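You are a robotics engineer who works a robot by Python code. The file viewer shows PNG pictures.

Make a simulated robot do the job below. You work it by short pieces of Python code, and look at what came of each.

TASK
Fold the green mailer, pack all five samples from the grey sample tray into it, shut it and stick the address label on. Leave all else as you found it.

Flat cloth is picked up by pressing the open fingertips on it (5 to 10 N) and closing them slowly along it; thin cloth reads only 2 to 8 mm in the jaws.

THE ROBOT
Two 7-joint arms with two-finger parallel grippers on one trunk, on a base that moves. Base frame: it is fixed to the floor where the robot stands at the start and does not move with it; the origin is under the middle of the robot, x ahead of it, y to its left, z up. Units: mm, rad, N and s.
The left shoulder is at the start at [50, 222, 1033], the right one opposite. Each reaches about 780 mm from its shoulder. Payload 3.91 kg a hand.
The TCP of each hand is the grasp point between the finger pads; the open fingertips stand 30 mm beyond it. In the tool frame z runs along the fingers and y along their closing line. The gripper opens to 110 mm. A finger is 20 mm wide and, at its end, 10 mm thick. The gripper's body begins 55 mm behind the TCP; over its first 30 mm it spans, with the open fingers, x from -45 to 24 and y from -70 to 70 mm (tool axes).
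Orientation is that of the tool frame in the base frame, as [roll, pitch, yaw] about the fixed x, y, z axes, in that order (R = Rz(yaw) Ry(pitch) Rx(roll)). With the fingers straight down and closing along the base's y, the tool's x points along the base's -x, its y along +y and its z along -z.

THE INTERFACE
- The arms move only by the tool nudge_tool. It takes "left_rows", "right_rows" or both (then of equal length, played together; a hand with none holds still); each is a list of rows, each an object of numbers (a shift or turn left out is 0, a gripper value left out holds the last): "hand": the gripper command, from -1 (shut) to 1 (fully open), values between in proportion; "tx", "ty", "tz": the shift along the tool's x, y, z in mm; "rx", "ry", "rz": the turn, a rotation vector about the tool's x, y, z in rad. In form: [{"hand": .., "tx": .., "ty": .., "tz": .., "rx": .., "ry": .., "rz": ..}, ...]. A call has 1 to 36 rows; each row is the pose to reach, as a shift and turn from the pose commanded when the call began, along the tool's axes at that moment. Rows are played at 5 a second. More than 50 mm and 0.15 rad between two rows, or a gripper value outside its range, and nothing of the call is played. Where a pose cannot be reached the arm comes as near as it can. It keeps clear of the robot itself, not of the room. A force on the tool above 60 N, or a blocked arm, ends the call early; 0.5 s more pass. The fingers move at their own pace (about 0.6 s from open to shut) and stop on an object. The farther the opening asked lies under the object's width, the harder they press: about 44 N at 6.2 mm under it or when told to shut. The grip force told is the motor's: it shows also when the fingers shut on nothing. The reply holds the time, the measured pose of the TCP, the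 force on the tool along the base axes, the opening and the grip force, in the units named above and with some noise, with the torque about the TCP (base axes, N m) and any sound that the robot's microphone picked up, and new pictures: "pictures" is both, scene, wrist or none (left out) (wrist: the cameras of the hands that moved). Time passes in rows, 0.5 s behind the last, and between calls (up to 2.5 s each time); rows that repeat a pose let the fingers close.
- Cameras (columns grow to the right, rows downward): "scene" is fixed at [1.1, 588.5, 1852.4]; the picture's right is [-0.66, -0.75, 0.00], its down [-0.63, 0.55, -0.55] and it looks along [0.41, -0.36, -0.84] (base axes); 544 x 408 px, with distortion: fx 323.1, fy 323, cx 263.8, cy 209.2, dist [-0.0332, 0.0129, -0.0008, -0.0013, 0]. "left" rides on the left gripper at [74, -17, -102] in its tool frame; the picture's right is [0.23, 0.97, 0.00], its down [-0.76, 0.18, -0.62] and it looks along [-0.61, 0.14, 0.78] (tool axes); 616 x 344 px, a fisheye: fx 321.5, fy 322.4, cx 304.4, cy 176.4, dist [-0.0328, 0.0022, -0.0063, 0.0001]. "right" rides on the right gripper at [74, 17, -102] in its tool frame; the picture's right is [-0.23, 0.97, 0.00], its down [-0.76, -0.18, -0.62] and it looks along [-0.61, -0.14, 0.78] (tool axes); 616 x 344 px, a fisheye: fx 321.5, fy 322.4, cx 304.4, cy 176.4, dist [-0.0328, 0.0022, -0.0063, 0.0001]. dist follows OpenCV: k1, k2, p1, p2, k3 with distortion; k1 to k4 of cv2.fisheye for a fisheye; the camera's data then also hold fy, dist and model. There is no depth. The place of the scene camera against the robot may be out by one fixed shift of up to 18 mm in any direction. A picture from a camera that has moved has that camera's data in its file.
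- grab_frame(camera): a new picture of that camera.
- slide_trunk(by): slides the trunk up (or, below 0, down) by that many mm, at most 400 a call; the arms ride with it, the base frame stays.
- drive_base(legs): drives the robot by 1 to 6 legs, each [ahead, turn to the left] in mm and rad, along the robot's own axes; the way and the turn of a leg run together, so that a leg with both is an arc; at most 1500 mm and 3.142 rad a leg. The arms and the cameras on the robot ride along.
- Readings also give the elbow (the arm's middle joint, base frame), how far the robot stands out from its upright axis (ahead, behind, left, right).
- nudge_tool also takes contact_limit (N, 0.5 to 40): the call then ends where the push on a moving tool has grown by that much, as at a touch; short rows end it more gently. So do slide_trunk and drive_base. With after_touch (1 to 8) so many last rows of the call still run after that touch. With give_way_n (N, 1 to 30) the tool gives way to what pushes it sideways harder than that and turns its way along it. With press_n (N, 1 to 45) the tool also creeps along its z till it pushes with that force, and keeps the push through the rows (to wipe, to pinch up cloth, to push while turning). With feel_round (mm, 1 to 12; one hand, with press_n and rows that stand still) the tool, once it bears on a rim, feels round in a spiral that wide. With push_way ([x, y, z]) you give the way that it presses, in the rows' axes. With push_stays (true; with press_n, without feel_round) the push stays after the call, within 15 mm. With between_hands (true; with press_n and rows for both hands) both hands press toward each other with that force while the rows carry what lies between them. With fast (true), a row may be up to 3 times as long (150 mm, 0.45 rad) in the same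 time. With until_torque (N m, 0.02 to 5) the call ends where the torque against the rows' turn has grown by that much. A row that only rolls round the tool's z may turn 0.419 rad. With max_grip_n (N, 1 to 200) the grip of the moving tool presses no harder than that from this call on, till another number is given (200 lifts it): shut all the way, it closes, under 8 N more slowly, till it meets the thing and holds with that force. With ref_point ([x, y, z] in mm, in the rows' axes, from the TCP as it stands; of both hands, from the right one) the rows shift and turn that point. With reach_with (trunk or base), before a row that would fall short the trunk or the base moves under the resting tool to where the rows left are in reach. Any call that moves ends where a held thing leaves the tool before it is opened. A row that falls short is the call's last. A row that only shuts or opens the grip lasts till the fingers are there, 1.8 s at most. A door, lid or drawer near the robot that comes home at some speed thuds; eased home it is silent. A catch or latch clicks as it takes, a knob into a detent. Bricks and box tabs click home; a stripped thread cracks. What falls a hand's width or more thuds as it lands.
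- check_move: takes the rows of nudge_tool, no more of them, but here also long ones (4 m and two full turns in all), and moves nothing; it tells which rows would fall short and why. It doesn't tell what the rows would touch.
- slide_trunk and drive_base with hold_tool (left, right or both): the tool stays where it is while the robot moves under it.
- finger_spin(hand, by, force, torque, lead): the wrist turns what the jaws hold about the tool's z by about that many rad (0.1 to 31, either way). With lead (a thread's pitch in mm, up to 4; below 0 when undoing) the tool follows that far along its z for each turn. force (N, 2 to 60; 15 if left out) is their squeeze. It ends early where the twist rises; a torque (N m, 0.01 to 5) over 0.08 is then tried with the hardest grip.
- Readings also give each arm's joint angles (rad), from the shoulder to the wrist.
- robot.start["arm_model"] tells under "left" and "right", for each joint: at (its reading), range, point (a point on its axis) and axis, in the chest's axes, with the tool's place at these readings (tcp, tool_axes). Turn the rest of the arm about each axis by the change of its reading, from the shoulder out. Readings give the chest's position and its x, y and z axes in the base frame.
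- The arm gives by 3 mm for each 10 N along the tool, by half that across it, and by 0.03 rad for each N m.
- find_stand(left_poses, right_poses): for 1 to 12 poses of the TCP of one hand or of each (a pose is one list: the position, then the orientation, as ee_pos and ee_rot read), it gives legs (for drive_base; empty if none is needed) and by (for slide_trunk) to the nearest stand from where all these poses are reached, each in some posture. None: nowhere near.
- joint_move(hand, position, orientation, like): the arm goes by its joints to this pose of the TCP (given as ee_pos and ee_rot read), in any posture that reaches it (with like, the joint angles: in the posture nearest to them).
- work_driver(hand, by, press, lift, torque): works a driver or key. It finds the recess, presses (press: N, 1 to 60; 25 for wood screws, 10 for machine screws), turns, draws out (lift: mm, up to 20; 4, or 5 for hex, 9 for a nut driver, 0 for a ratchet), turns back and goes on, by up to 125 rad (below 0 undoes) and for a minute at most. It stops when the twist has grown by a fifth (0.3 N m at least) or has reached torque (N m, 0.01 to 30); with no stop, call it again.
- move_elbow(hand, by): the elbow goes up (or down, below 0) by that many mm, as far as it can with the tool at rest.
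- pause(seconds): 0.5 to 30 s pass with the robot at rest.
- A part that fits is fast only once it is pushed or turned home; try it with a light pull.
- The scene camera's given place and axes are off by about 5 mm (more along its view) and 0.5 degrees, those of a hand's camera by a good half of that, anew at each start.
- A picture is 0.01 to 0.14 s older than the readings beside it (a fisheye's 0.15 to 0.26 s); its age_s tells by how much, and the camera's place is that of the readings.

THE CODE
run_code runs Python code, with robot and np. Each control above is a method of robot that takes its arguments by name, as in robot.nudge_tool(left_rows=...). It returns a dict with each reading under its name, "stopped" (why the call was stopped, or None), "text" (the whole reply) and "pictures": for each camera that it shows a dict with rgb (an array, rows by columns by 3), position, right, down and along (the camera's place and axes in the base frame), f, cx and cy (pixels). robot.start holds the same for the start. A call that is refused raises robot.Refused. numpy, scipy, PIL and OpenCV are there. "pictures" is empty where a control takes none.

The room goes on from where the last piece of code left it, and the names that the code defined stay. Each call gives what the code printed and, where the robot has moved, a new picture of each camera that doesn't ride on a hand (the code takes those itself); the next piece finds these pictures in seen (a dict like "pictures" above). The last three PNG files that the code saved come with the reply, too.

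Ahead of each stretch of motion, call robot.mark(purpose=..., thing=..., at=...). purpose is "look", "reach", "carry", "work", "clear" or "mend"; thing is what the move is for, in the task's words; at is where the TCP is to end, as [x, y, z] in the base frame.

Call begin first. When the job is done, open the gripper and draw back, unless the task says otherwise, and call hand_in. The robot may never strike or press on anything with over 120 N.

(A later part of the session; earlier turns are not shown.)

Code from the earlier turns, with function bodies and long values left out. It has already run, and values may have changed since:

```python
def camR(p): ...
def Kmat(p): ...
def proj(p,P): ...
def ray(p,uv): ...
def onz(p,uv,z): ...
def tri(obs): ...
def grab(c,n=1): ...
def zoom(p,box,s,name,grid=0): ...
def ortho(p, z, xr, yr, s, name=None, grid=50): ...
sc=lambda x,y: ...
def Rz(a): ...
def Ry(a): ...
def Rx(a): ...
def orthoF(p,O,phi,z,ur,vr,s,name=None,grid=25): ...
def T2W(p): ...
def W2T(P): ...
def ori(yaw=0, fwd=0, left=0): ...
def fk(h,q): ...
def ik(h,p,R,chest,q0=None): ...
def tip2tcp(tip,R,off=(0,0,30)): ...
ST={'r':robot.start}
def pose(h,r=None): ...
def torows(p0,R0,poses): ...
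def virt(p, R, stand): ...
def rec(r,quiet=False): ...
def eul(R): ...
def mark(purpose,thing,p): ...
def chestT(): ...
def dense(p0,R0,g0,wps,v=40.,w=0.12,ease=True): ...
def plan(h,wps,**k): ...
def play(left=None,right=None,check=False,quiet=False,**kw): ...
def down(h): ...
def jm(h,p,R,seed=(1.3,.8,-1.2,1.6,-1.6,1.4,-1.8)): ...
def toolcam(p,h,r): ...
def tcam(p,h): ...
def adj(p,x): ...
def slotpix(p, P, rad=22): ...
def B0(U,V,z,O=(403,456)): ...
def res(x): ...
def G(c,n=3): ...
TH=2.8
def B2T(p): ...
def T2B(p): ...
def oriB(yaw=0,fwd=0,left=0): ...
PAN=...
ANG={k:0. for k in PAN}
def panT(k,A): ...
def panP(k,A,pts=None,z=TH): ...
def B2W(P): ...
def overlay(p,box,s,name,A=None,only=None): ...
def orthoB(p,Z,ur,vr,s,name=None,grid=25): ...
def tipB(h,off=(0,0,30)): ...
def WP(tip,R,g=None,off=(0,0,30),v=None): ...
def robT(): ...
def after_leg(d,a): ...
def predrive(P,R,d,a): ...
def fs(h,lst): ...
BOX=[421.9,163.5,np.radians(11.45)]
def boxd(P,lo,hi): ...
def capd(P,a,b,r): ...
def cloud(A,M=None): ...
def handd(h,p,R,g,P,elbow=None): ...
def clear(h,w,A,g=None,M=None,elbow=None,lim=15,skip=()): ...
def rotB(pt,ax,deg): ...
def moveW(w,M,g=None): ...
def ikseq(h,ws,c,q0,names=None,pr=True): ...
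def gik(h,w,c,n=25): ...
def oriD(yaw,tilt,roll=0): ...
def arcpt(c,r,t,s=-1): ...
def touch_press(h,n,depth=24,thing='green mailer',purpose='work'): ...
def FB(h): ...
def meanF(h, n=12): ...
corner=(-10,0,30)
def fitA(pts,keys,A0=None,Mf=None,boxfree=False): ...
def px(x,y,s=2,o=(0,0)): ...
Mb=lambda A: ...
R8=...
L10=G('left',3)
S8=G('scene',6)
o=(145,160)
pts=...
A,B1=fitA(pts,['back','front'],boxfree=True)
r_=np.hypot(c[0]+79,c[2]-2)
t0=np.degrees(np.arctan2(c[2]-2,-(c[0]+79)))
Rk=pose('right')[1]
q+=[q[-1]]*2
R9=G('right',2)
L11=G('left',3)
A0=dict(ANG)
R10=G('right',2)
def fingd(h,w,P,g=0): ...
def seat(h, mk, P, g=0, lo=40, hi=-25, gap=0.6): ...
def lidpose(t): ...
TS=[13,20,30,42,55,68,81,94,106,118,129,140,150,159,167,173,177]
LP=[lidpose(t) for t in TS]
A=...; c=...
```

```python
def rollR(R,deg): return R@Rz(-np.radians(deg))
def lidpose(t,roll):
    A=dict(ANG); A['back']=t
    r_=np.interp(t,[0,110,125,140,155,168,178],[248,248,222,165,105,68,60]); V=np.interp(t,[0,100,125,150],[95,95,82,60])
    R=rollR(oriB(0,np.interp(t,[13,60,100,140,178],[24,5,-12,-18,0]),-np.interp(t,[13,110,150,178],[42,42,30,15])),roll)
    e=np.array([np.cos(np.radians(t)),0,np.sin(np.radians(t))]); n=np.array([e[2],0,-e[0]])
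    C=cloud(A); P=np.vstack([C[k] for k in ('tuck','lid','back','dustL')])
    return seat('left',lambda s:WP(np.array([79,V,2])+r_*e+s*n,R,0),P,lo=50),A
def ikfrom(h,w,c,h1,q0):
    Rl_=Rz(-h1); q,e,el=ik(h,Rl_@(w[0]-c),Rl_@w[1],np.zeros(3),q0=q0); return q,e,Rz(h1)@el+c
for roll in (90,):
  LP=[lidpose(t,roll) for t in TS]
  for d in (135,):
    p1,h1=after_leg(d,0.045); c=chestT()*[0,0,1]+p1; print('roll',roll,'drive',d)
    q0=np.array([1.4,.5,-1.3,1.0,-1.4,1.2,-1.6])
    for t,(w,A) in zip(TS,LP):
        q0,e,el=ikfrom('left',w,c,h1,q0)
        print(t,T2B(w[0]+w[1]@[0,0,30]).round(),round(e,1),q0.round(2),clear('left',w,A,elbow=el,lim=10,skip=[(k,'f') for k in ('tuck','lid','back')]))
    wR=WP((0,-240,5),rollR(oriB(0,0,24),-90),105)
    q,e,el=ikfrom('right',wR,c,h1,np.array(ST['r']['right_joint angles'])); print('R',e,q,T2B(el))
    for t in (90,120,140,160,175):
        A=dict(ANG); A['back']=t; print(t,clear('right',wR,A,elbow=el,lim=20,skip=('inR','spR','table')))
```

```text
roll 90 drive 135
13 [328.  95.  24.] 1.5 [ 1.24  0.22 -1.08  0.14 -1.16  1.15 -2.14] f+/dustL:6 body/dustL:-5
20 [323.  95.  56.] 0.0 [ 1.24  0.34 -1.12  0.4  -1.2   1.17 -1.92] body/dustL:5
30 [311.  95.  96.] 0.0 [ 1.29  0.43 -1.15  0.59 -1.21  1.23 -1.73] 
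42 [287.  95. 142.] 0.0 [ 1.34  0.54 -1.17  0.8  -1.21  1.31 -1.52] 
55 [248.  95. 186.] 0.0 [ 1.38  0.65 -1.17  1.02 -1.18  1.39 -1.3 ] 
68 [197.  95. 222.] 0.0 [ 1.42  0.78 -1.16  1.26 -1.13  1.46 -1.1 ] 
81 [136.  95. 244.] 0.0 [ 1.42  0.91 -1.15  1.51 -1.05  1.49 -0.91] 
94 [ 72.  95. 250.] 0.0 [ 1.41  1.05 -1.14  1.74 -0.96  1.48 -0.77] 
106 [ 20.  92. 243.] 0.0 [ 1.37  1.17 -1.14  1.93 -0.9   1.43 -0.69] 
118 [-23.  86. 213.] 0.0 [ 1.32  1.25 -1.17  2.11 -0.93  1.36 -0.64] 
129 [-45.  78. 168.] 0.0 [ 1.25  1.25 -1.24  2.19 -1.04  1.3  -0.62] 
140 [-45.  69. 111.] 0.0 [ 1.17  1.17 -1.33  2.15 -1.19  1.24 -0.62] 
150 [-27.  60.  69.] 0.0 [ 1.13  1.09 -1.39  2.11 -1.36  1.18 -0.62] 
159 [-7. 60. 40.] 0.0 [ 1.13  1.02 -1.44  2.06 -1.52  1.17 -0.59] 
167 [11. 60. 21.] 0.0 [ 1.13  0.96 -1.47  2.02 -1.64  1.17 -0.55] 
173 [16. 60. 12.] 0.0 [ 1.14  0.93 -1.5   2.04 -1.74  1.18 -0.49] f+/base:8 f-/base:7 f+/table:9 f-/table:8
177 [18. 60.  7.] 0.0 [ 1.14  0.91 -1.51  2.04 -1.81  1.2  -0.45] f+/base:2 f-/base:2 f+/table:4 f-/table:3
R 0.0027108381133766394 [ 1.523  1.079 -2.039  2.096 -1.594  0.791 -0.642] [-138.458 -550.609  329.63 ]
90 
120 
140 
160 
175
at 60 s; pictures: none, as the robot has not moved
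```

```python
p1,h1=after_leg(135,0.045); c=chestT()*[0,0,1]+p1
A=dict(ANG); A['back']=13; C=cloud(A); P=np.vstack([C[k] for k in ('tuck',)]); t=13
e_=np.array([np.cos(np.radians(t)),0,np.sin(np.radians(t))]); n_=np.array([e_[2],0,-e_[0]])
for f in (20,28):
  for l in (30,36):
    for roll in (45,65,90):
        R=rollR(oriB(0,f,-l),roll)
        w=seat('left',lambda s:WP(np.array([79,97,2])+246*e_+s*n_,R,0),P,lo=50)
        q0,e,el=ikfrom('left',w,c,h1,np.array([1.24,.4,-1.1,.6,-1.2,1.15,-2.1]))
        print(f,l,roll,T2B(w[0]+w[1]@[0,0,30]).round(),round(e,1),q0[[3,6]].round(2),clear('left',w,A,lim=20,skip=[('tuck','f')]))
```

```text
20 30 45 [330.  97.   9.] 0.0 [ 0.37 -2.59] f+/lid:9 f-/lid:9 f+/dustL:7 f-/dustL:14 body/dustL:-4 f+/table:1 f-/table:8
20 30 65 [330.  97.   9.] 0.0 [ 0.37 -2.24] f+/lid:8 f-/lid:10 f+/dustL:5 f-/dustL:16 body/dustL:-4 f+/table:2 f-/table:7
20 30 90 [329.  97.  13.] 0.0 [ 0.43 -1.77] f+/lid:1 f-/lid:14 f+/dustL:5 body/dustL:-2 f+/table:6 f-/table:9
20 36 45 [330.  97.   9.] 4.1 [ 0.14 -2.8 ] f+/lid:14 f-/lid:13 f+/dustL:10 f-/dustL:16 body/dustL:-8 f+/table:1 f-/table:8
20 36 65 [329.  97.  13.] 2.8 [ 0.14 -2.45] f+/lid:11 f-/lid:12 f+/dustL:7 f-/dustL:18 body/dustL:-5 f+/table:5 f-/table:9
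20 36 90 [327.  97.  21.] 0.0 [ 0.22 -1.96] f+/lid:2 f-/lid:15 f+/dustL:6 body/dustL:1 f+/table:12 f-/table:16
28 30 45 [330.  97.   9.] 0.0 [ 0.71 -2.49] f+/lid:7 f-/lid:4 f+/dustL:1 f-/dustL:7 body/dustL:-10 f+/table:2 f-/table:8
28 30 65 [330.  97.   9.] 0.0 [ 0.71 -2.14] f+/lid:6 f-/lid:6 f+/dustL:-1 f-/dustL:9 body/dustL:-11 f+/table:2 f-/table:7
28 30 90 [329.  97.  13.] 0.0 [ 0.73 -1.69] f+/lid:1 f-/lid:7 body/lid:19 f+/dustL:-1 f-/dustL:14 body/dustL:-8 f+/table:4 f-/table:8
28 36 45 [329.  97.  11.] 0.0 [ 0.57 -2.69] f+/lid:11 f-/lid:8 f+/dustL:4 f-/dustL:10 body/dustL:-12 f+/table:3 f-/table:10
28 36 65 [329.  97.  12.] 0.0 [ 0.58 -2.34] f+/lid:10 f-/lid:10 f+/dustL:1 f-/dustL:12 body/dustL:-12 f+/table:4 f-/table:10 body/table:15
28 36 90 [327.  97.  20.] 0.0 [ 0.64 -1.86] f+/lid:2 f-/lid:9 f+/dustL:1 f-/dustL:16 body/dustL:-8 f+/table:10 f-/table:14
at 60 s; pictures: none, as the robot has not moved
```

```python
def lidpose(t):
    A=dict(ANG); A['back']=t
    r_=np.interp(t,[0,110,125,140,155,168,178],[250,248,222,165,105,68,60]); V=np.interp(t,[13,55,100,125,150],[106,96,95,82,60])
    R=rollR(oriB(0,np.interp(t,[13,60,100,140,178],[23,5,-12,-18,0]),-np.interp(t,[13,50,110,150,178],[36,40,40,30,15])),90)
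    e=np.array([np.cos(np.radians(t)),0,np.sin(np.radians(t))]); n=np.array([e[2],0,-e[0]])
    C=cloud(A); P=np.vstack([C[k] for k in ('tuck','lid','back','dustL')])
    return seat('left',lambda s:WP(np.array([79,V,2])+r_*e+s*n,R,0),P,lo=50),A
w0,_=lidpose(13); print(T2B(w0[0]+w0[1]@[0,0,30]),clear('left',w0,ANG,lim=15))
D=(135,0.045)
wLp=WP((325,135,105),w0[1],0); wR=WP((0,-242,22),rollR(oriB(0,0,24),-90),105)
a=predrive(wLp[0],wLp[1],*D); b=predrive(wR[0]+[0,0,15],wR[1],*D)
pL,RL=pose('left'); pR,RR=pose('right')
ql=plan('left',[(pL+[0,0,30],RL,70),(a[0],a[1],0)])
qr=plan('right',[WP((-135,-120,75),oriD(5,38,-25),20),(b[0],b[1],105)])
play(left=ql,right=qr,check=True)
for h,q in (('left',ql),('right',qr)):
    print(h,[clear(h,w,ANG,lim=10) for w in q])
```

```text
[327.536 106.     35.774] f+/lid:4 f+/tuck:2 f-/tuck:0 f+/dustL:10 body/dustL:14
19 rows: every row is in reach
left ['', '', '', '', '', '', '', '', '', '', '', '', '', '', '', '']
right ['f-/front:9', 'f-/front:10', '', '', '', '', '', '', '', '', '', '', '', '', '', '', '', '', '']
at 60 s; pictures: scene
```

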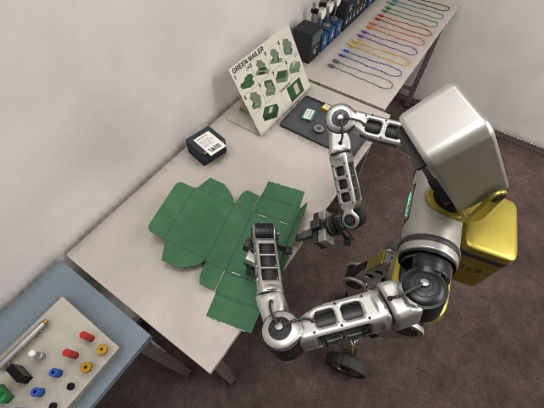

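```python
mark('reach','lid of the green mailer',w0[0])
play(left=ql,right=qr,quiet=True)
rec(robot.drive_base(legs=[list(D)]))
print(T2B(chestT()),tipB('left'),tipB('right'))
ql=plan('left',[WP((327,132,48),w0[1],0)],v=25); qr=plan('right',[WP((0,-242,18),wR[1],105)],v=12)
play(left=ql,right=qr,quiet=True)
touch_press('right',30,depth=20)
L12=G('left',3); S9=G('scene',5)
overlay(L12,(0,0,616,344),2,'L.png',ANG,['tuck','lid','dustL']); overlay(S9,(135,150,335,345),5,'ov.png',ANG)
```

```text
t 71.5 stopped: None
  left tip [713.7 373.4  88.7] z [ 0.43 -0.5  -0.75] F [-0.6  0.  -0.2] gap 0.0 34.4 q [ 1.28  0.48 -1.16  0.6  -1.28  1.18 -1.79]
  right tip [488.9 -70.3  37.3] z [-0.11  0.39 -0.91] F [-0.2 -0.1  1.1] gap 104.8 0.0 q [ 1.43  1.15 -1.82  2.15 -1.58  0.94 -0.63]
[-341.258  -75.285  348.   ] [325.31  132.911  88.686] [  -1.19  -242.391   37.296]
touch [   0.5 -242.6    5. ] True
t 75.1 stopped: None
  left tip [714.8 372.4  48.5] z [ 0.45 -0.5  -0.74] F [-0.4 -0.3 -0.3] gap 0.0 34.0 q [ 1.22  0.42 -1.14  0.5  -1.26  1.12 -1.88]
  right tip [490.9 -70.1   5. ] z [-0.1   0.4  -0.91] F [-3.4 -7.1 31.7] gap 104.9 0.1 q [ 1.34  1.11 -1.84  2.09 -1.64  0.87 -0.66]
  > right joints allow a turn about the tool's z of: [3.665, -2.269]
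at 75 s; pictures: scene, L.png, ov.png
```

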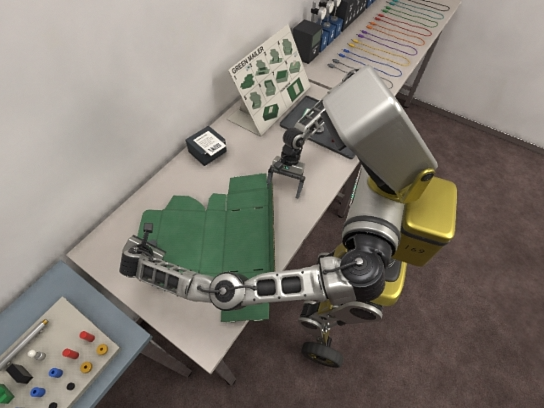

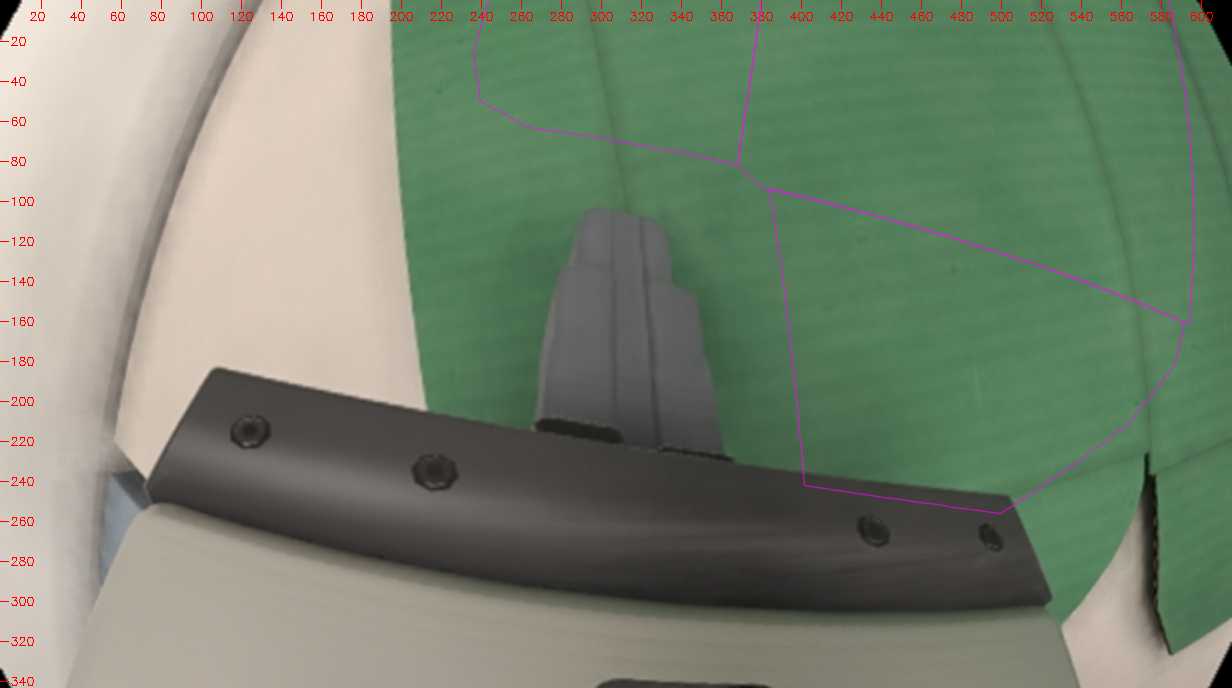

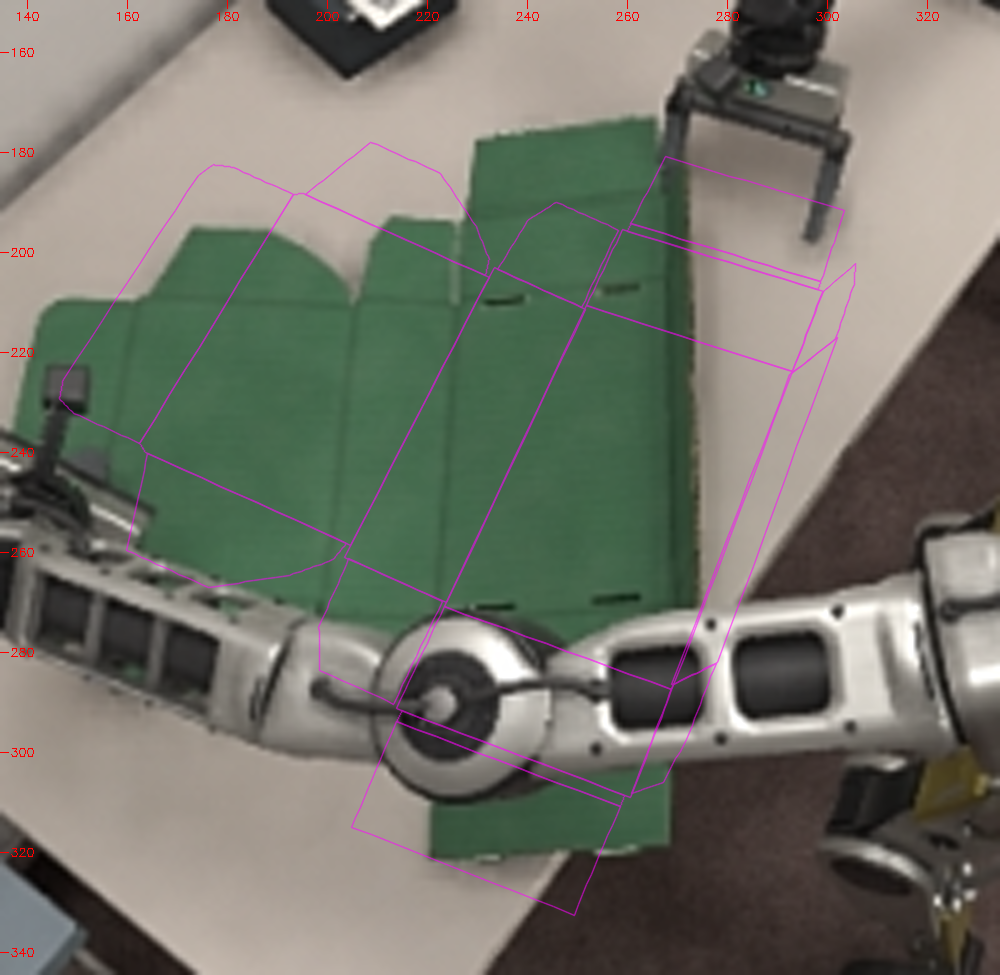

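```python
o=(135,150); R11=G('right',3)
BOX[:]=[490,190,np.radians(38)]
pts=[(S9,'inR',(72.5,-274.5),px(476,140,5,o)),(S9,'inR',(-72.5,-274.5),px(657,118,5,o)),(S9,'inL',(72.5,274.5),px(430,858,5,o)),(S9,'inL',(-72.5,274.5),px(669,844,5,o)),
 (S9,'dustR',(277,-177),px(193,227,5,o)),(S9,'ebR',(82,-196),px(454,222,5,o)),(S9,'back',(152,-118),px(355,305,5,o)),
 (S9,'base',(41,-118),px(505,301,5,o)),(S9,'base',(-41,-118),px(620,289,5,o)),(S9,'base',(41,118),px(493,607,5,o)),(S9,'base',(-41,118),px(618,599,5,o))]
A,B1=fitA(pts,['back'],Mf=Mb,boxfree=True); BOX[:]=B1; ANG.update(A)
def overlayM(p,box,s,name,A,M,only=None):
    global panP
    old=panP
    def pp(k,A_,pts=None,z=TH): return old(k,A_,pts,z)@M[0].T+M[1]
    panP=pp
    try: overlay(p,box,s,name,A,only)
    finally: panP=old
overlayM(S9,(135,150,335,345),5,'ov.png',ANG,Mb(ANG)); overlayM(R11,(0,0,616,344),2,'R.png',ANG,Mb(ANG))
print(tipB('right',(0,57,30)),tipB('right',(0,-57,30)),tipB('left'))
```

```text
{'back': np.float64(8.5)} box [483.3 168.6  35.1] res [-0.2 -0.7  0.3  0.1 -0.3 -0.8 -0.1 -0.1  0.6  2.7  0.7 -0.7  0.1  0.1  0.2 -0.  -0.5  0.5 -0.3 -0.2 -0.3 -0.2]
[ -77.965 -220.142    4.926] [-184.261 -178.944    4.987] [306.674  33.444  48.485]
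at 75 s; pictures: ov.png, R.png
```

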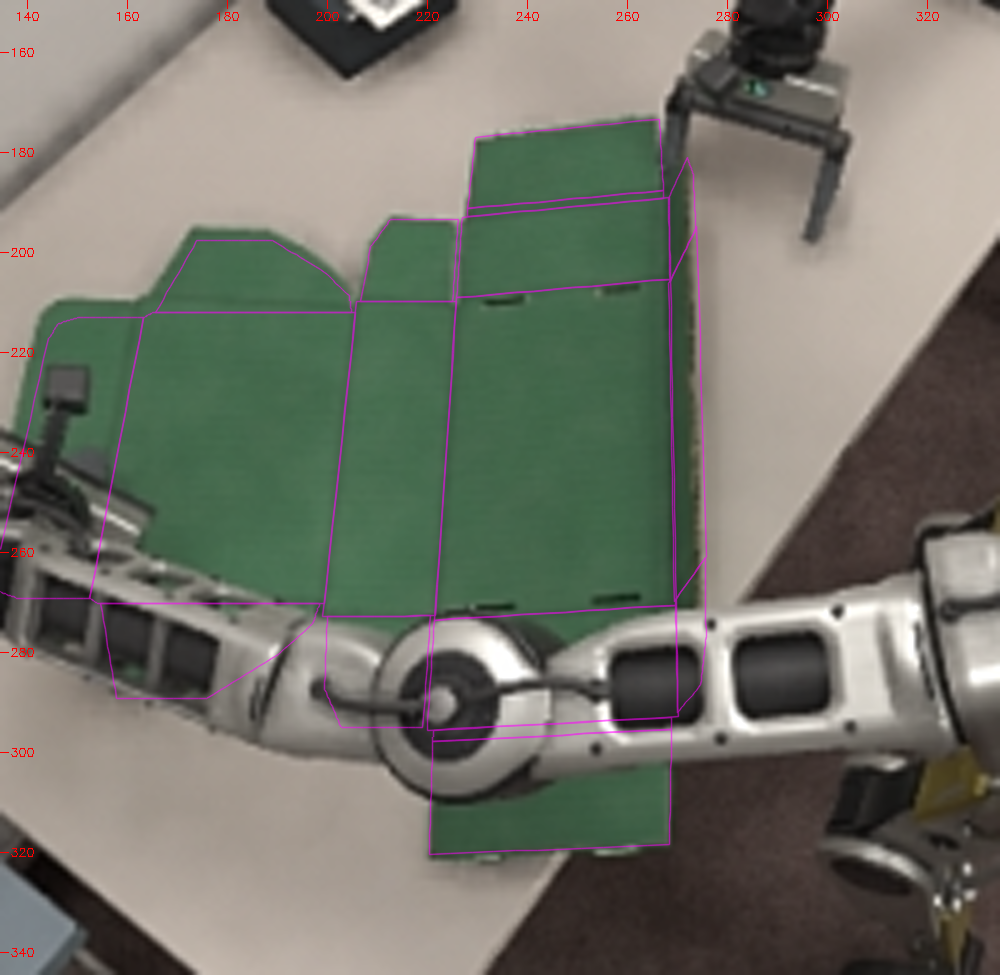

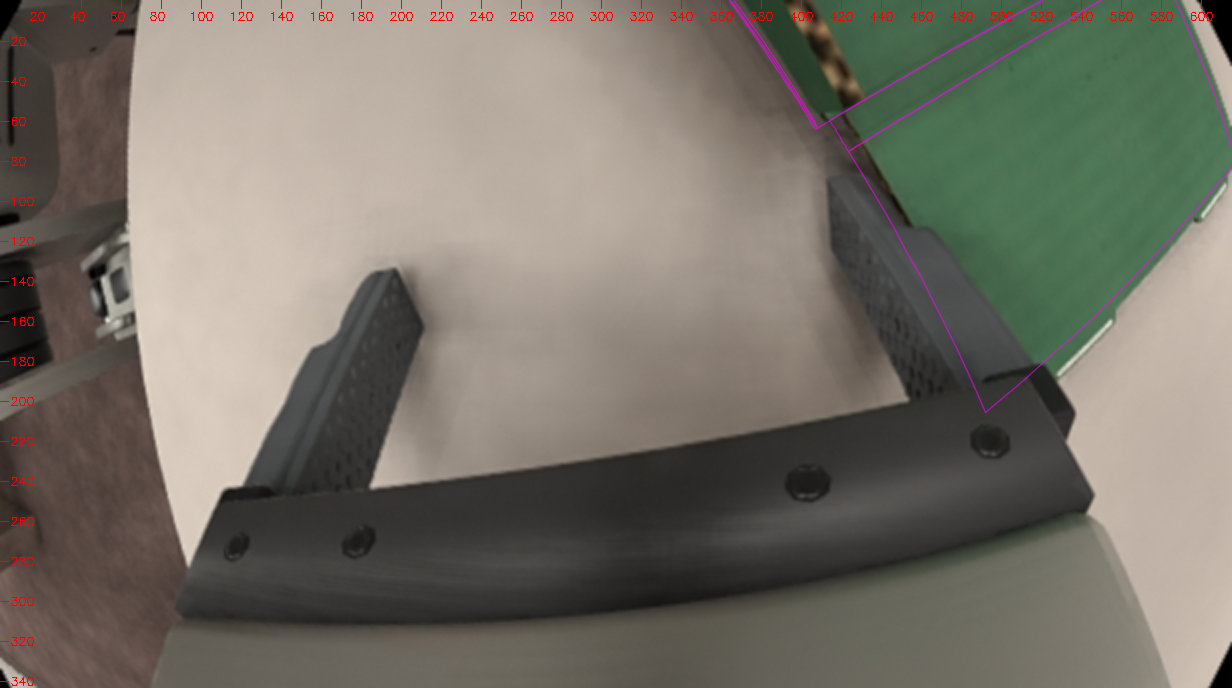

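```python
pL,RL=pose('left'); pR,RR=pose('right')
Rg=oriB(-90,0,0)
wg=WP((-86,-45,62),Rg,56)
ql=plan('left',[(pL+[0,0,62],RL,0)],v=25)
qr=plan('right',[(pR+Rz(BOX[2])@[-10,0,22],RR,100),WP((-112,-165,125),rollR(oriB(-8,0,12),-90),75),WP((-88,-50,122),Rg,56),wg],v=38)
Mt=rotB((79,0,TH/2),(0,1,0),11); A=dict(ANG); A['back']=13
print([clear('right',w,A,M=Mt,lim=8,skip=('table',)) for w in qr])
txt=robot.check_move(right_rows=torows(pR,RR,qr))['text']; print(txt)
if 'every row' in txt:
    mark('mend','green mailer',wg[0])
    play(left=ql,right=qr)
    R12=G('right',2); overlayM(R12,(0,0,616,344),2,'R.png',A,Mt,['base','front','efR','outR'])
```

```text
['', '', '', '', '', '', '', '', '', '']
every row is in reach
t 77.6 stopped: None
  left tip [715.7 372.1 108.7] z [ 0.45 -0.5  -0.74] F [ 0.5 -0.7 -0.1] gap 0.0 33.8 q [ 1.3   0.51 -1.18  0.67 -1.28  1.16 -1.73]
  right tip [437.8  83.1  49.3] z [ 0.   -0.01 -1.  ] F [ 0.2 -0.5 -0.1] gap 56.3 0.1 q [ 1.56  0.26 -1.84  1.95 -1.68  1.33 -0.25]
  > left joints allow a turn about the tool's z of: [1.222, -4.712]
  > right joints allow a turn about the tool's z of: [3.491, -2.618]
at 78 s; pictures: scene, R.png
```

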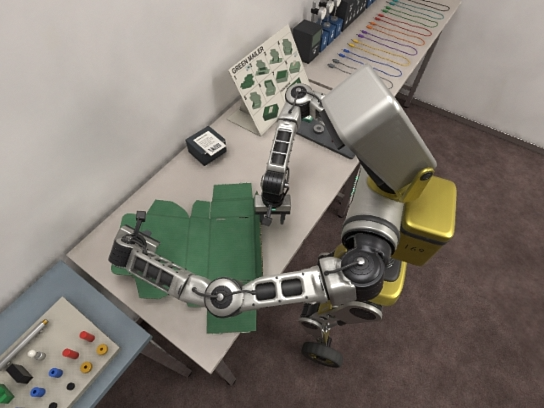

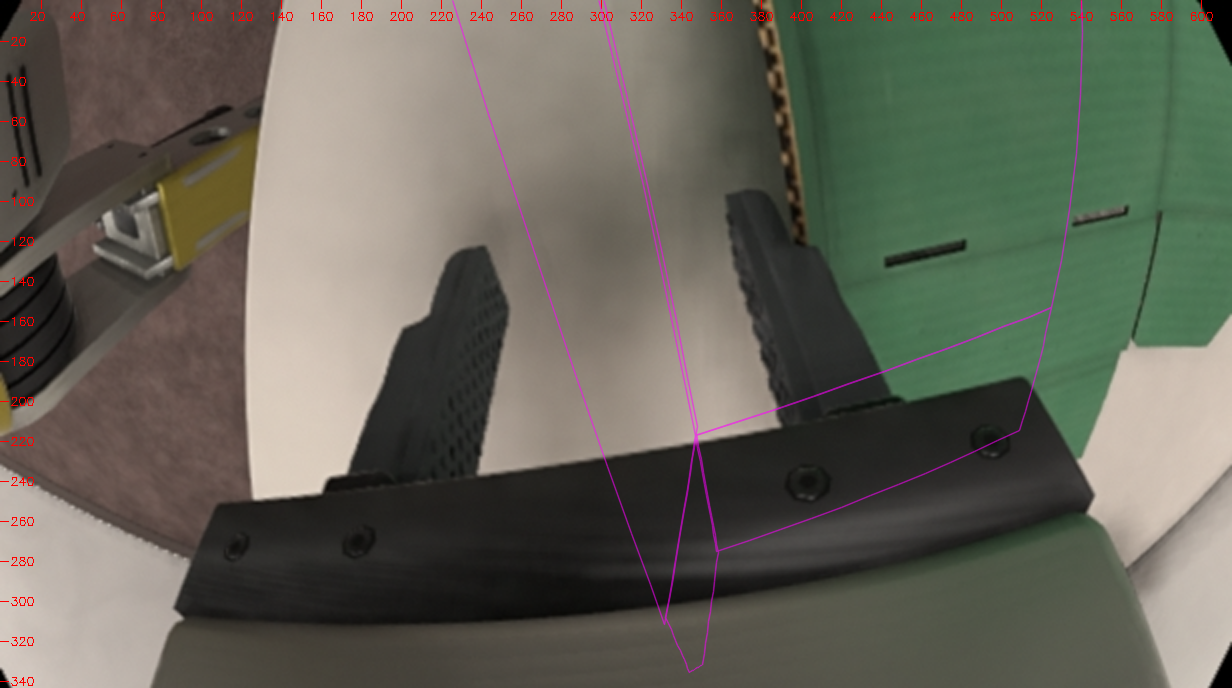

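```python
S10=G('scene',5); R12=G('right',3); zoom(S10,(110,160,300,345),5,'S.png',20)
```

```text
at 78 s; pictures: S.png
```

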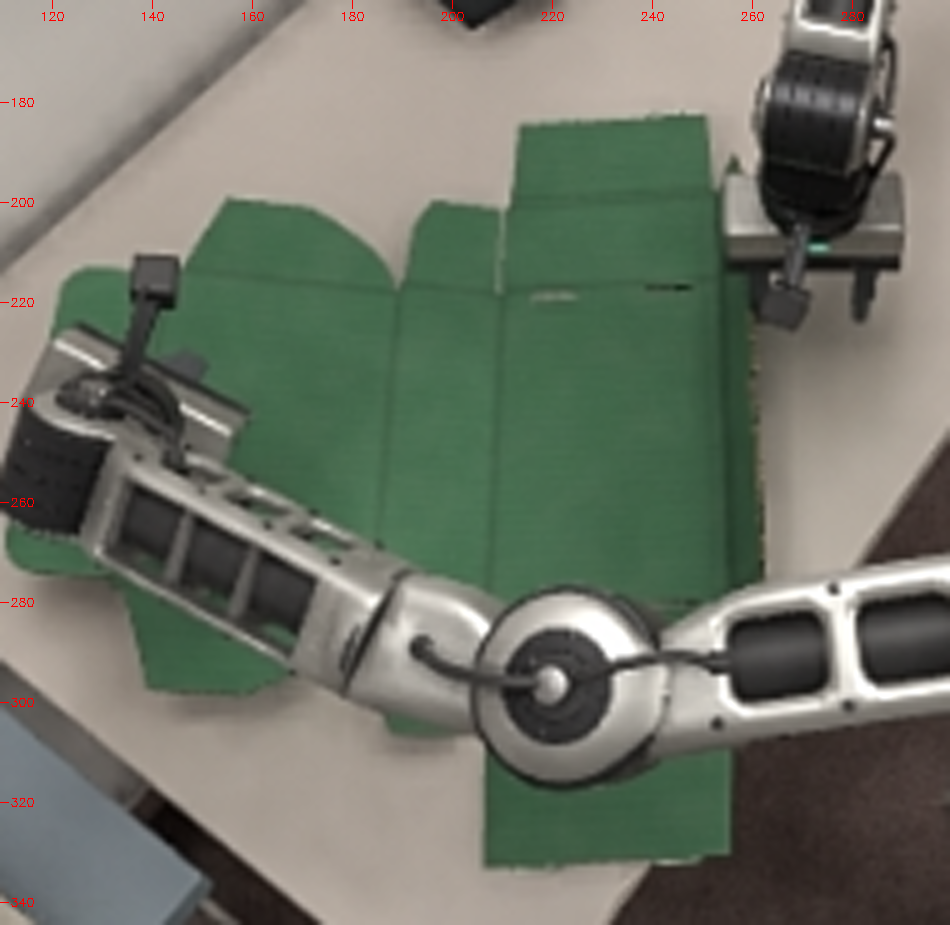

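```python
o=(110,160)
PAN0=dict(PAN); ANG['tilt']=5.
Mt=lambda A:rotB((79,0,TH/2),(0,1,0),A['tilt'])
pts=[(S10,'inR',(72.5,-274.5),px(520,126,5,o)),(S10,'inR',(-72.5,-274.5),px(706,115,5,o)),(S10,'inL',(72.5,274.5),px(485,867,5,o)),(S10,'inL',(-72.5,274.5),px(731,854,5,o)),
 (S10,'dustR',(277,-177),px(227,198,5,o)),(S10,'dustL',(277,177),px(146,689,5,o)),(S10,'back',(152,-118),px(397,291,5,o)),
 (S10,'base',(41,-118),px(554,297,5,o)),(S10,'base',(-41,-118),px(668,288,5,o)),
 (R12,'base',(-41,-118),px(925,254)),(R12,'base',(41,-118),px(1100,215)),(R12,'base',(80,-122),px(1161,212)),(R12,'front',(-151,-11),px(766,0))]
pts=pts[:-1]; BOX[:]=[510,220,np.radians(34)]
A,B1=fitA(pts,['back','tilt'],Mf=Mt,boxfree=True); BOX[:]=B1; ANG.update(A)
overlayM(R12,(0,0,616,344),2,'R.png',ANG,Mt(ANG),['base','front','efR','outR'])
print(tipB('right'),tipB('left'), panP('front',ANG)@Mt(ANG)[0].T+Mt(ANG)[1])
```

```text
{'back': np.float64(16.9), 'tilt': np.float64(1.6)} box [506.1 223.8  37.6] res [-0.6 -0.5 -0.2 -0.4  0.  -0.4  0.  -0.6 -0.6  0.2 -0.2  0.1 -0.  -0.8 -0.2 -0.5 -0.2 -0.   0.7 -0.7 -0.6  0.2 -1.6 -0.4]
[-139.981  -69.679   49.301] [256.631 -10.606 108.679] [[ -77.637 -122.       6.242]
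 [-103.943 -122.      73.264]
 [-103.943  122.      73.264]
 [ -77.637  122.       6.242]]
at 78 s; pictures: R.png
```

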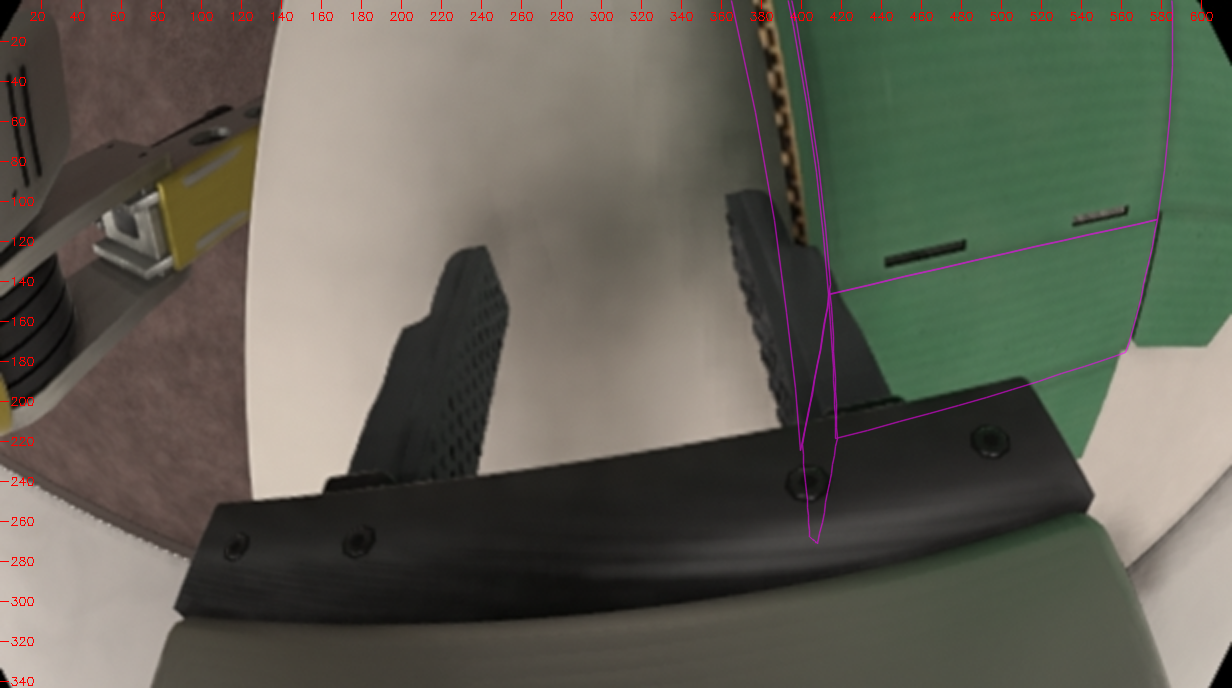

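```python
ANG['front']=69
Rg=oriB(-90,0,0); wg=WP((-89,-62,36),Rg,50)
qr=plan('right',[WP((-146,-69,80),Rg,56),WP((-135,-67,98),Rg,56),WP((-99,-63,96),Rg,52),WP((-94,-62,66),Rg,50),wg],v=22)
print([clear('right',w,ANG,M=Mt(ANG),lim=8,skip=('table',)) for w in qr])
txt=robot.check_move(right_rows=torows(*pose('right'),qr))['text']; print(txt)
if 'every row' in txt:
    mark('mend','green mailer',wg[0])
    play(right=qr)
    R13=G('right',2); overlayM(R13,(0,0,616,344),2,'R.png',ANG,Mt(ANG),['base','front','efR','outR'])
```

```text
['f+/front:4', '', '', '', '', '', '', '']
every row is in reach
t 79.9 stopped: None
  left tip [715.7 372.1 108.7] z [ 0.45 -0.5  -0.74] F [-0.5  0.5  0.4] gap 0.0 34.4 q [ 1.3   0.51 -1.18  0.67 -1.28  1.16 -1.73]
  right tip [471.4 121.7  34.6] z [-0.  0. -1.] F [-0.2 -0.7 -0.2] gap 50.3 0.0 q [ 1.52  0.18 -1.83  1.71 -1.66  1.31 -0.43]
  > right joints allow a turn about the tool's z of: [3.491, -2.443]
at 80 s; pictures: scene, R.png
```

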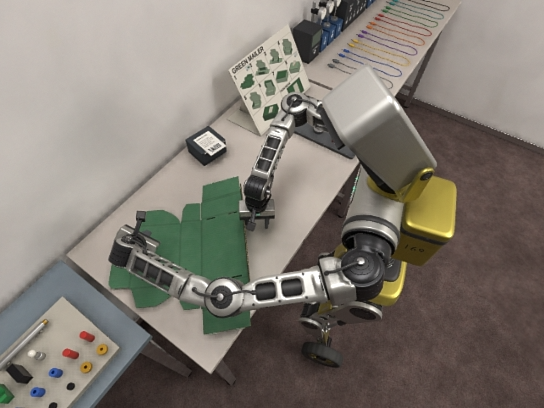

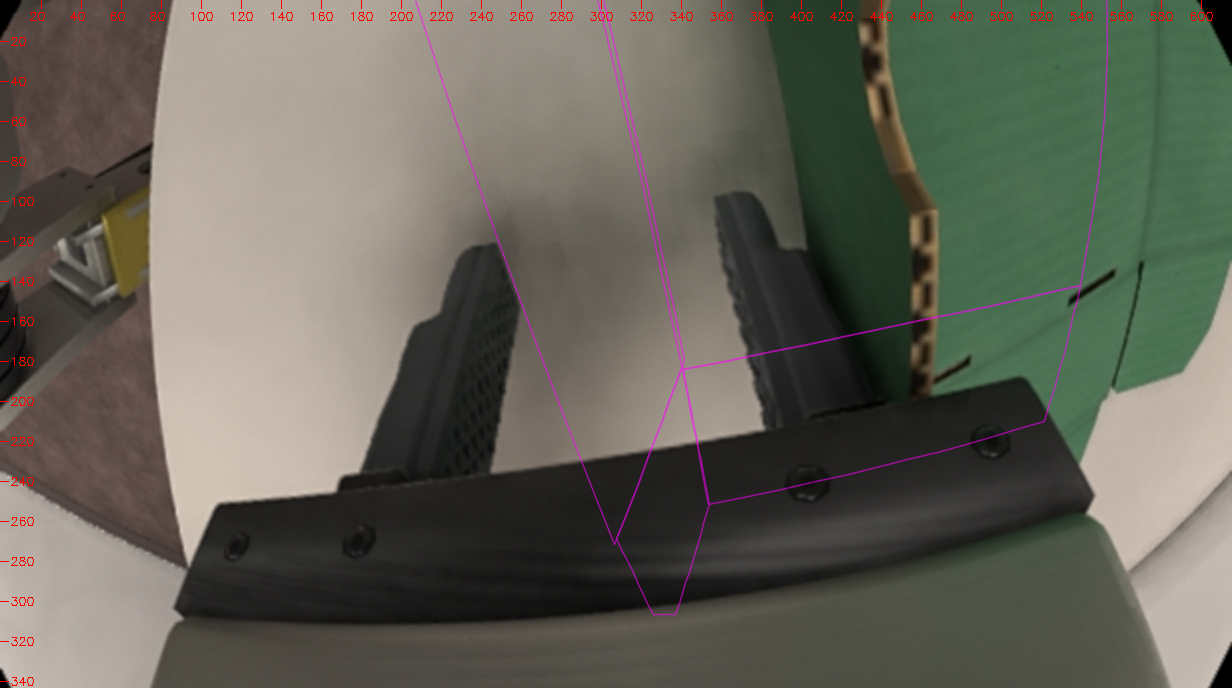

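```python
S11=G('scene',5); R13=G('right',3); zoom(S11,(90,160,300,345),5,'S.png',20)
```

```text
at 80 s; pictures: S.png
```

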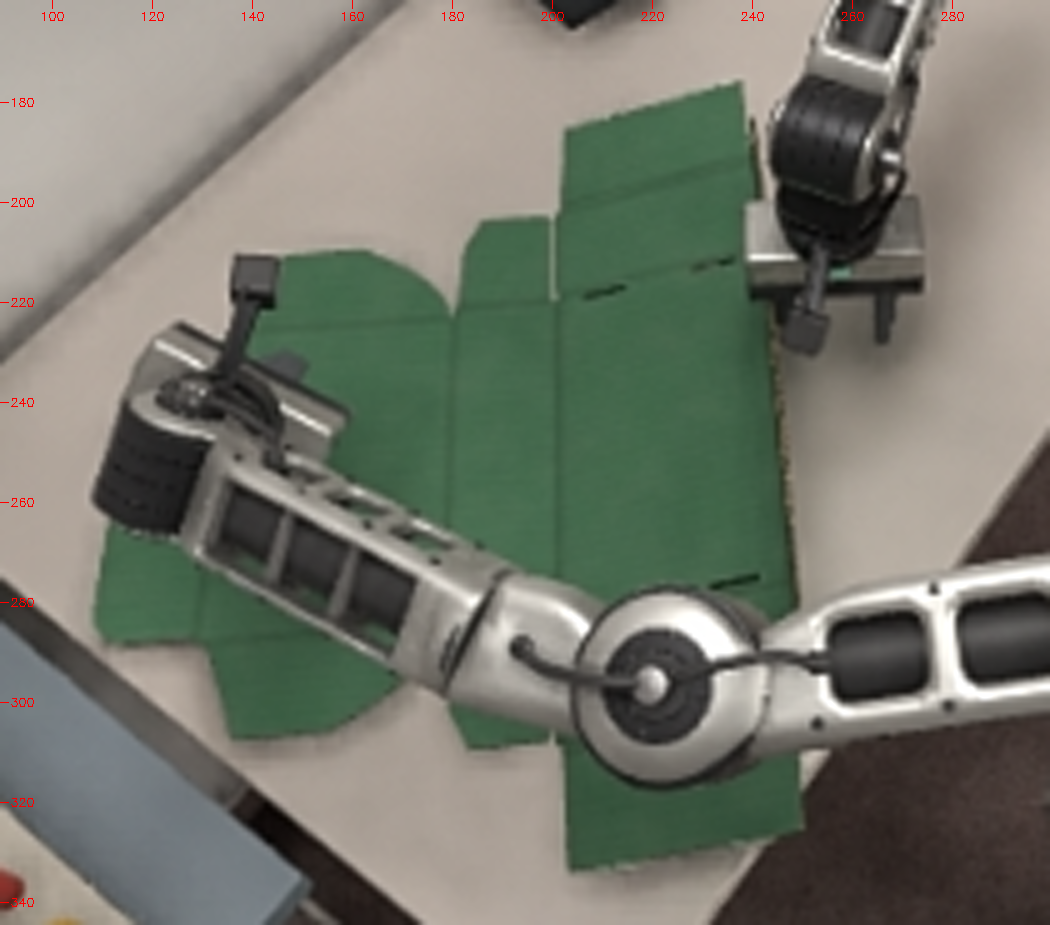

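```python
o=(90,160)
pts=[(S11,'inR',(72.5,-274.5),px(565,130,5,o)),(S11,'inR',(-72.5,-274.5),px(741,81,5,o)),(S11,'inL',(72.5,274.5),px(569,871,5,o)),(S11,'inL',(-72.5,274.5),px(803,827,5,o)),
 (S11,'dustL',(277,177),px(231,739,5,o)),(S11,'back',(152,-118),px(453,316,5,o)),(S11,'lid',(306,111),px(200,643,5,o)),
 (S11,'base',(41,-118),px(604,292,5,o)),(S11,'base',(-41,-118),px(713,264,5,o)),(S11,'base',(-41,118),px(735,581,5,o)),
 (R13,'base',(41,-118),px(1092,288)),(R13,'base',(80,-122),px(1141,263)),(R13,'front',(-151,-11),px(924,211))]
ANG['tilt']=14; BOX[:]=[540,245,np.radians(42)]
A,B1=fitA(pts,['back','tilt','front'],Mf=Mt,boxfree=True); BOX[:]=B1; ANG.update(A)
top=(panP('front',ANG)@Mt(ANG)[0].T+Mt(ANG)[1])[1]; c=tipB('right'); print(top,c)
Rg=oriB(-90,0,0)
qr=plan('right',[WP((c[0]-16,c[1],c[2]+6),pose('right')[1],50),WP((c[0]-18,c[1],top[2]+25),Rg,55),WP((top[0]-15,-65,top[2]+42),Rg,60),WP((top[0]+2,-65,top[2]+25),Rg,60)],v=28)
print([clear('right',w,ANG,M=Mt(ANG),lim=12,skip=('table',)) for w in qr])
txt=robot.check_move(right_rows=torows(*pose('right'),qr))['text']; print(txt)
if 'every row' in txt:
    mark('mend','green mailer',qr[-1][0])
    play(right=qr)
    R14=G('right',2); overlayM(R14,(0,0,616,344),2,'R.png',ANG,Mt(ANG),['base','front','efR','outR'])
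```

```text
{'back': np.float64(14.5), 'tilt': np.float64(15.6), 'front': np.float64(72.1)} box [529.3 237.5  41.1] res [-1.  -0.8 -0.6 -0.5 -0.5 -1.  -0.4 -0.7  0.6  0.4 -0.4 -0.9 -0.3 -0.  -0.4 -0.6 -0.6 -0.4 -0.7 -0.7 -0.9 -1.  -0.8 -0.4 -0.  -0. ]
[ -74.567 -122.     116.008] [-119.744  -49.216   34.6  ]
['body/front:9', '', '', '', '', '', '', '']
every row is in reach
t 82.4 stopped: None
  left tip [715.6 372.1 108.6] z [ 0.45 -0.5  -0.74] F [-0.7 -0.7 -0.6] gap 0.0 33.5 q [ 1.31  0.52 -1.18  0.68 -1.28  1.17 -1.72]
  right tip [520.3 138.9 140.1] z [ 0.  0. -1.] F [-1.6 -0.   0.7] gap 65.3 0.0 q [ 1.7   0.16 -1.68  1.55 -1.44  1.49 -0.67]
  > right joints allow a turn about the tool's z of: [3.665, -2.269]
at 82 s; pictures: scene, R.png
```

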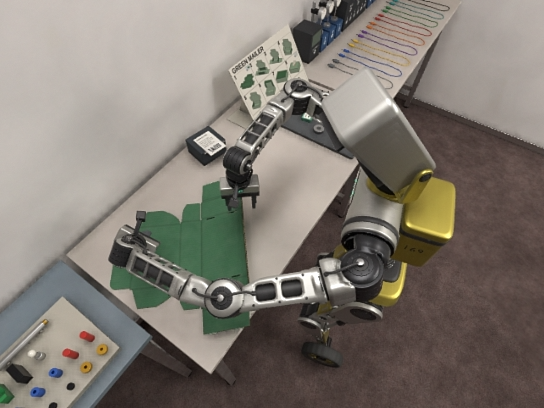

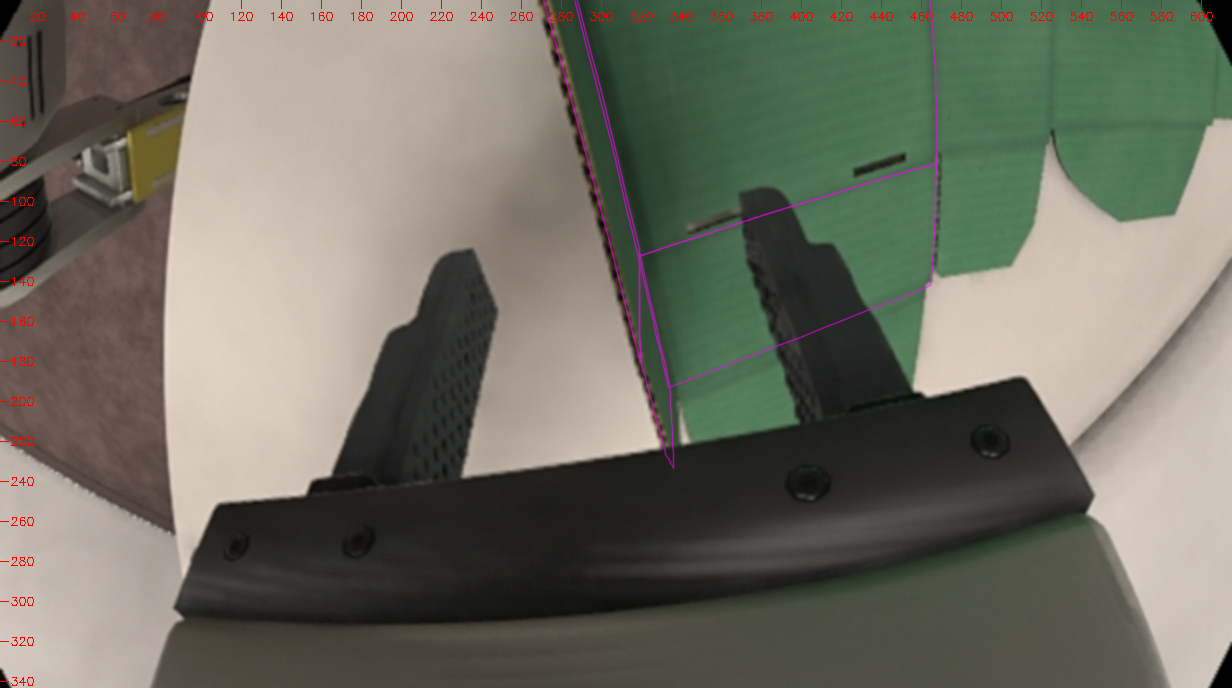

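```python
qr=plan('right',[WP((-73.5,-65,76),Rg,40)],v=25); w=qr[-1]; qr+=[(w[0],w[1],0)]*3
mark('mend','green mailer',w[0])
r=play(right=qr,max_grip_n=25)
g=ST['r']['right_finger_gap']; print(g,tipB('right'))
if 0.3<g<6:
    Bold=list(BOX); Bnew=[433,135,np.radians(14)]; wps=[]
    for s,z,U in ((.45,74,-73.5),(.85,60,-76),(1,35.5,-79)):
        BOX[:]=[a+(b-a)*s for a,b in zip(Bold,Bnew)]; wps.append(WP((U,-65,z),oriB(-90,0,0)))
    qr=plan('right',wps,v=20,w=.06)
    txt=robot.check_move(right_rows=torows(*pose('right'),qr))['text']; print(txt)
    if 'every row' in txt:
        mark('mend','green mailer',qr[-1][0])
        play(right=qr)
        ANG.update(front=90,back=15,tilt=0)
        S12=G('scene',5); L13=G('left',3)
        overlay(L13,(0,0,616,344),2,'L.png',ANG,['tuck','lid','dustL']); overlay(S12,(135,150,335,345),5,'ov.png',ANG)
```

```text
t 86.0 stopped: None
  left tip [715.7 372.  108.6] z [ 0.45 -0.5  -0.74] F [ 0.  -1.1  0. ] gap 0.0 34.0 q [ 1.31  0.52 -1.18  0.68 -1.28  1.17 -1.72]
  right tip [514.4 141.5  76.6] z [-0.   -0.01 -1.  ] F [-0.  -0.1 -0.2] gap 2.5 26.3 q [ 1.59  0.13 -1.76  1.53 -1.54  1.4  -0.65]
  > right joints allow a turn about the tool's z of: [3.665, -2.269]
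2.5 [-74.292 -62.521  76.601]
every row is in reach
t 88.5 stopped: None
  left tip [715.7 372.1 108.7] z [ 0.45 -0.5  -0.74] F [ 0.1  0.3 -0.4] gap 0.0 34.2 q [ 1.31  0.51 -1.18  0.68 -1.28  1.16 -1.72]
  right tip [371.9  52.1  35.8] z [ 0.  0. -1.] F [-0.1  0.5  0.1] gap 2.5 26.7 q [ 1.53  0.28 -1.89  2.2  -1.8   1.33  0.38]
  > right joints allow a turn about the tool's z of: [2.793, -3.316]
at 88 s; pictures: scene, L.png, ov.png
```

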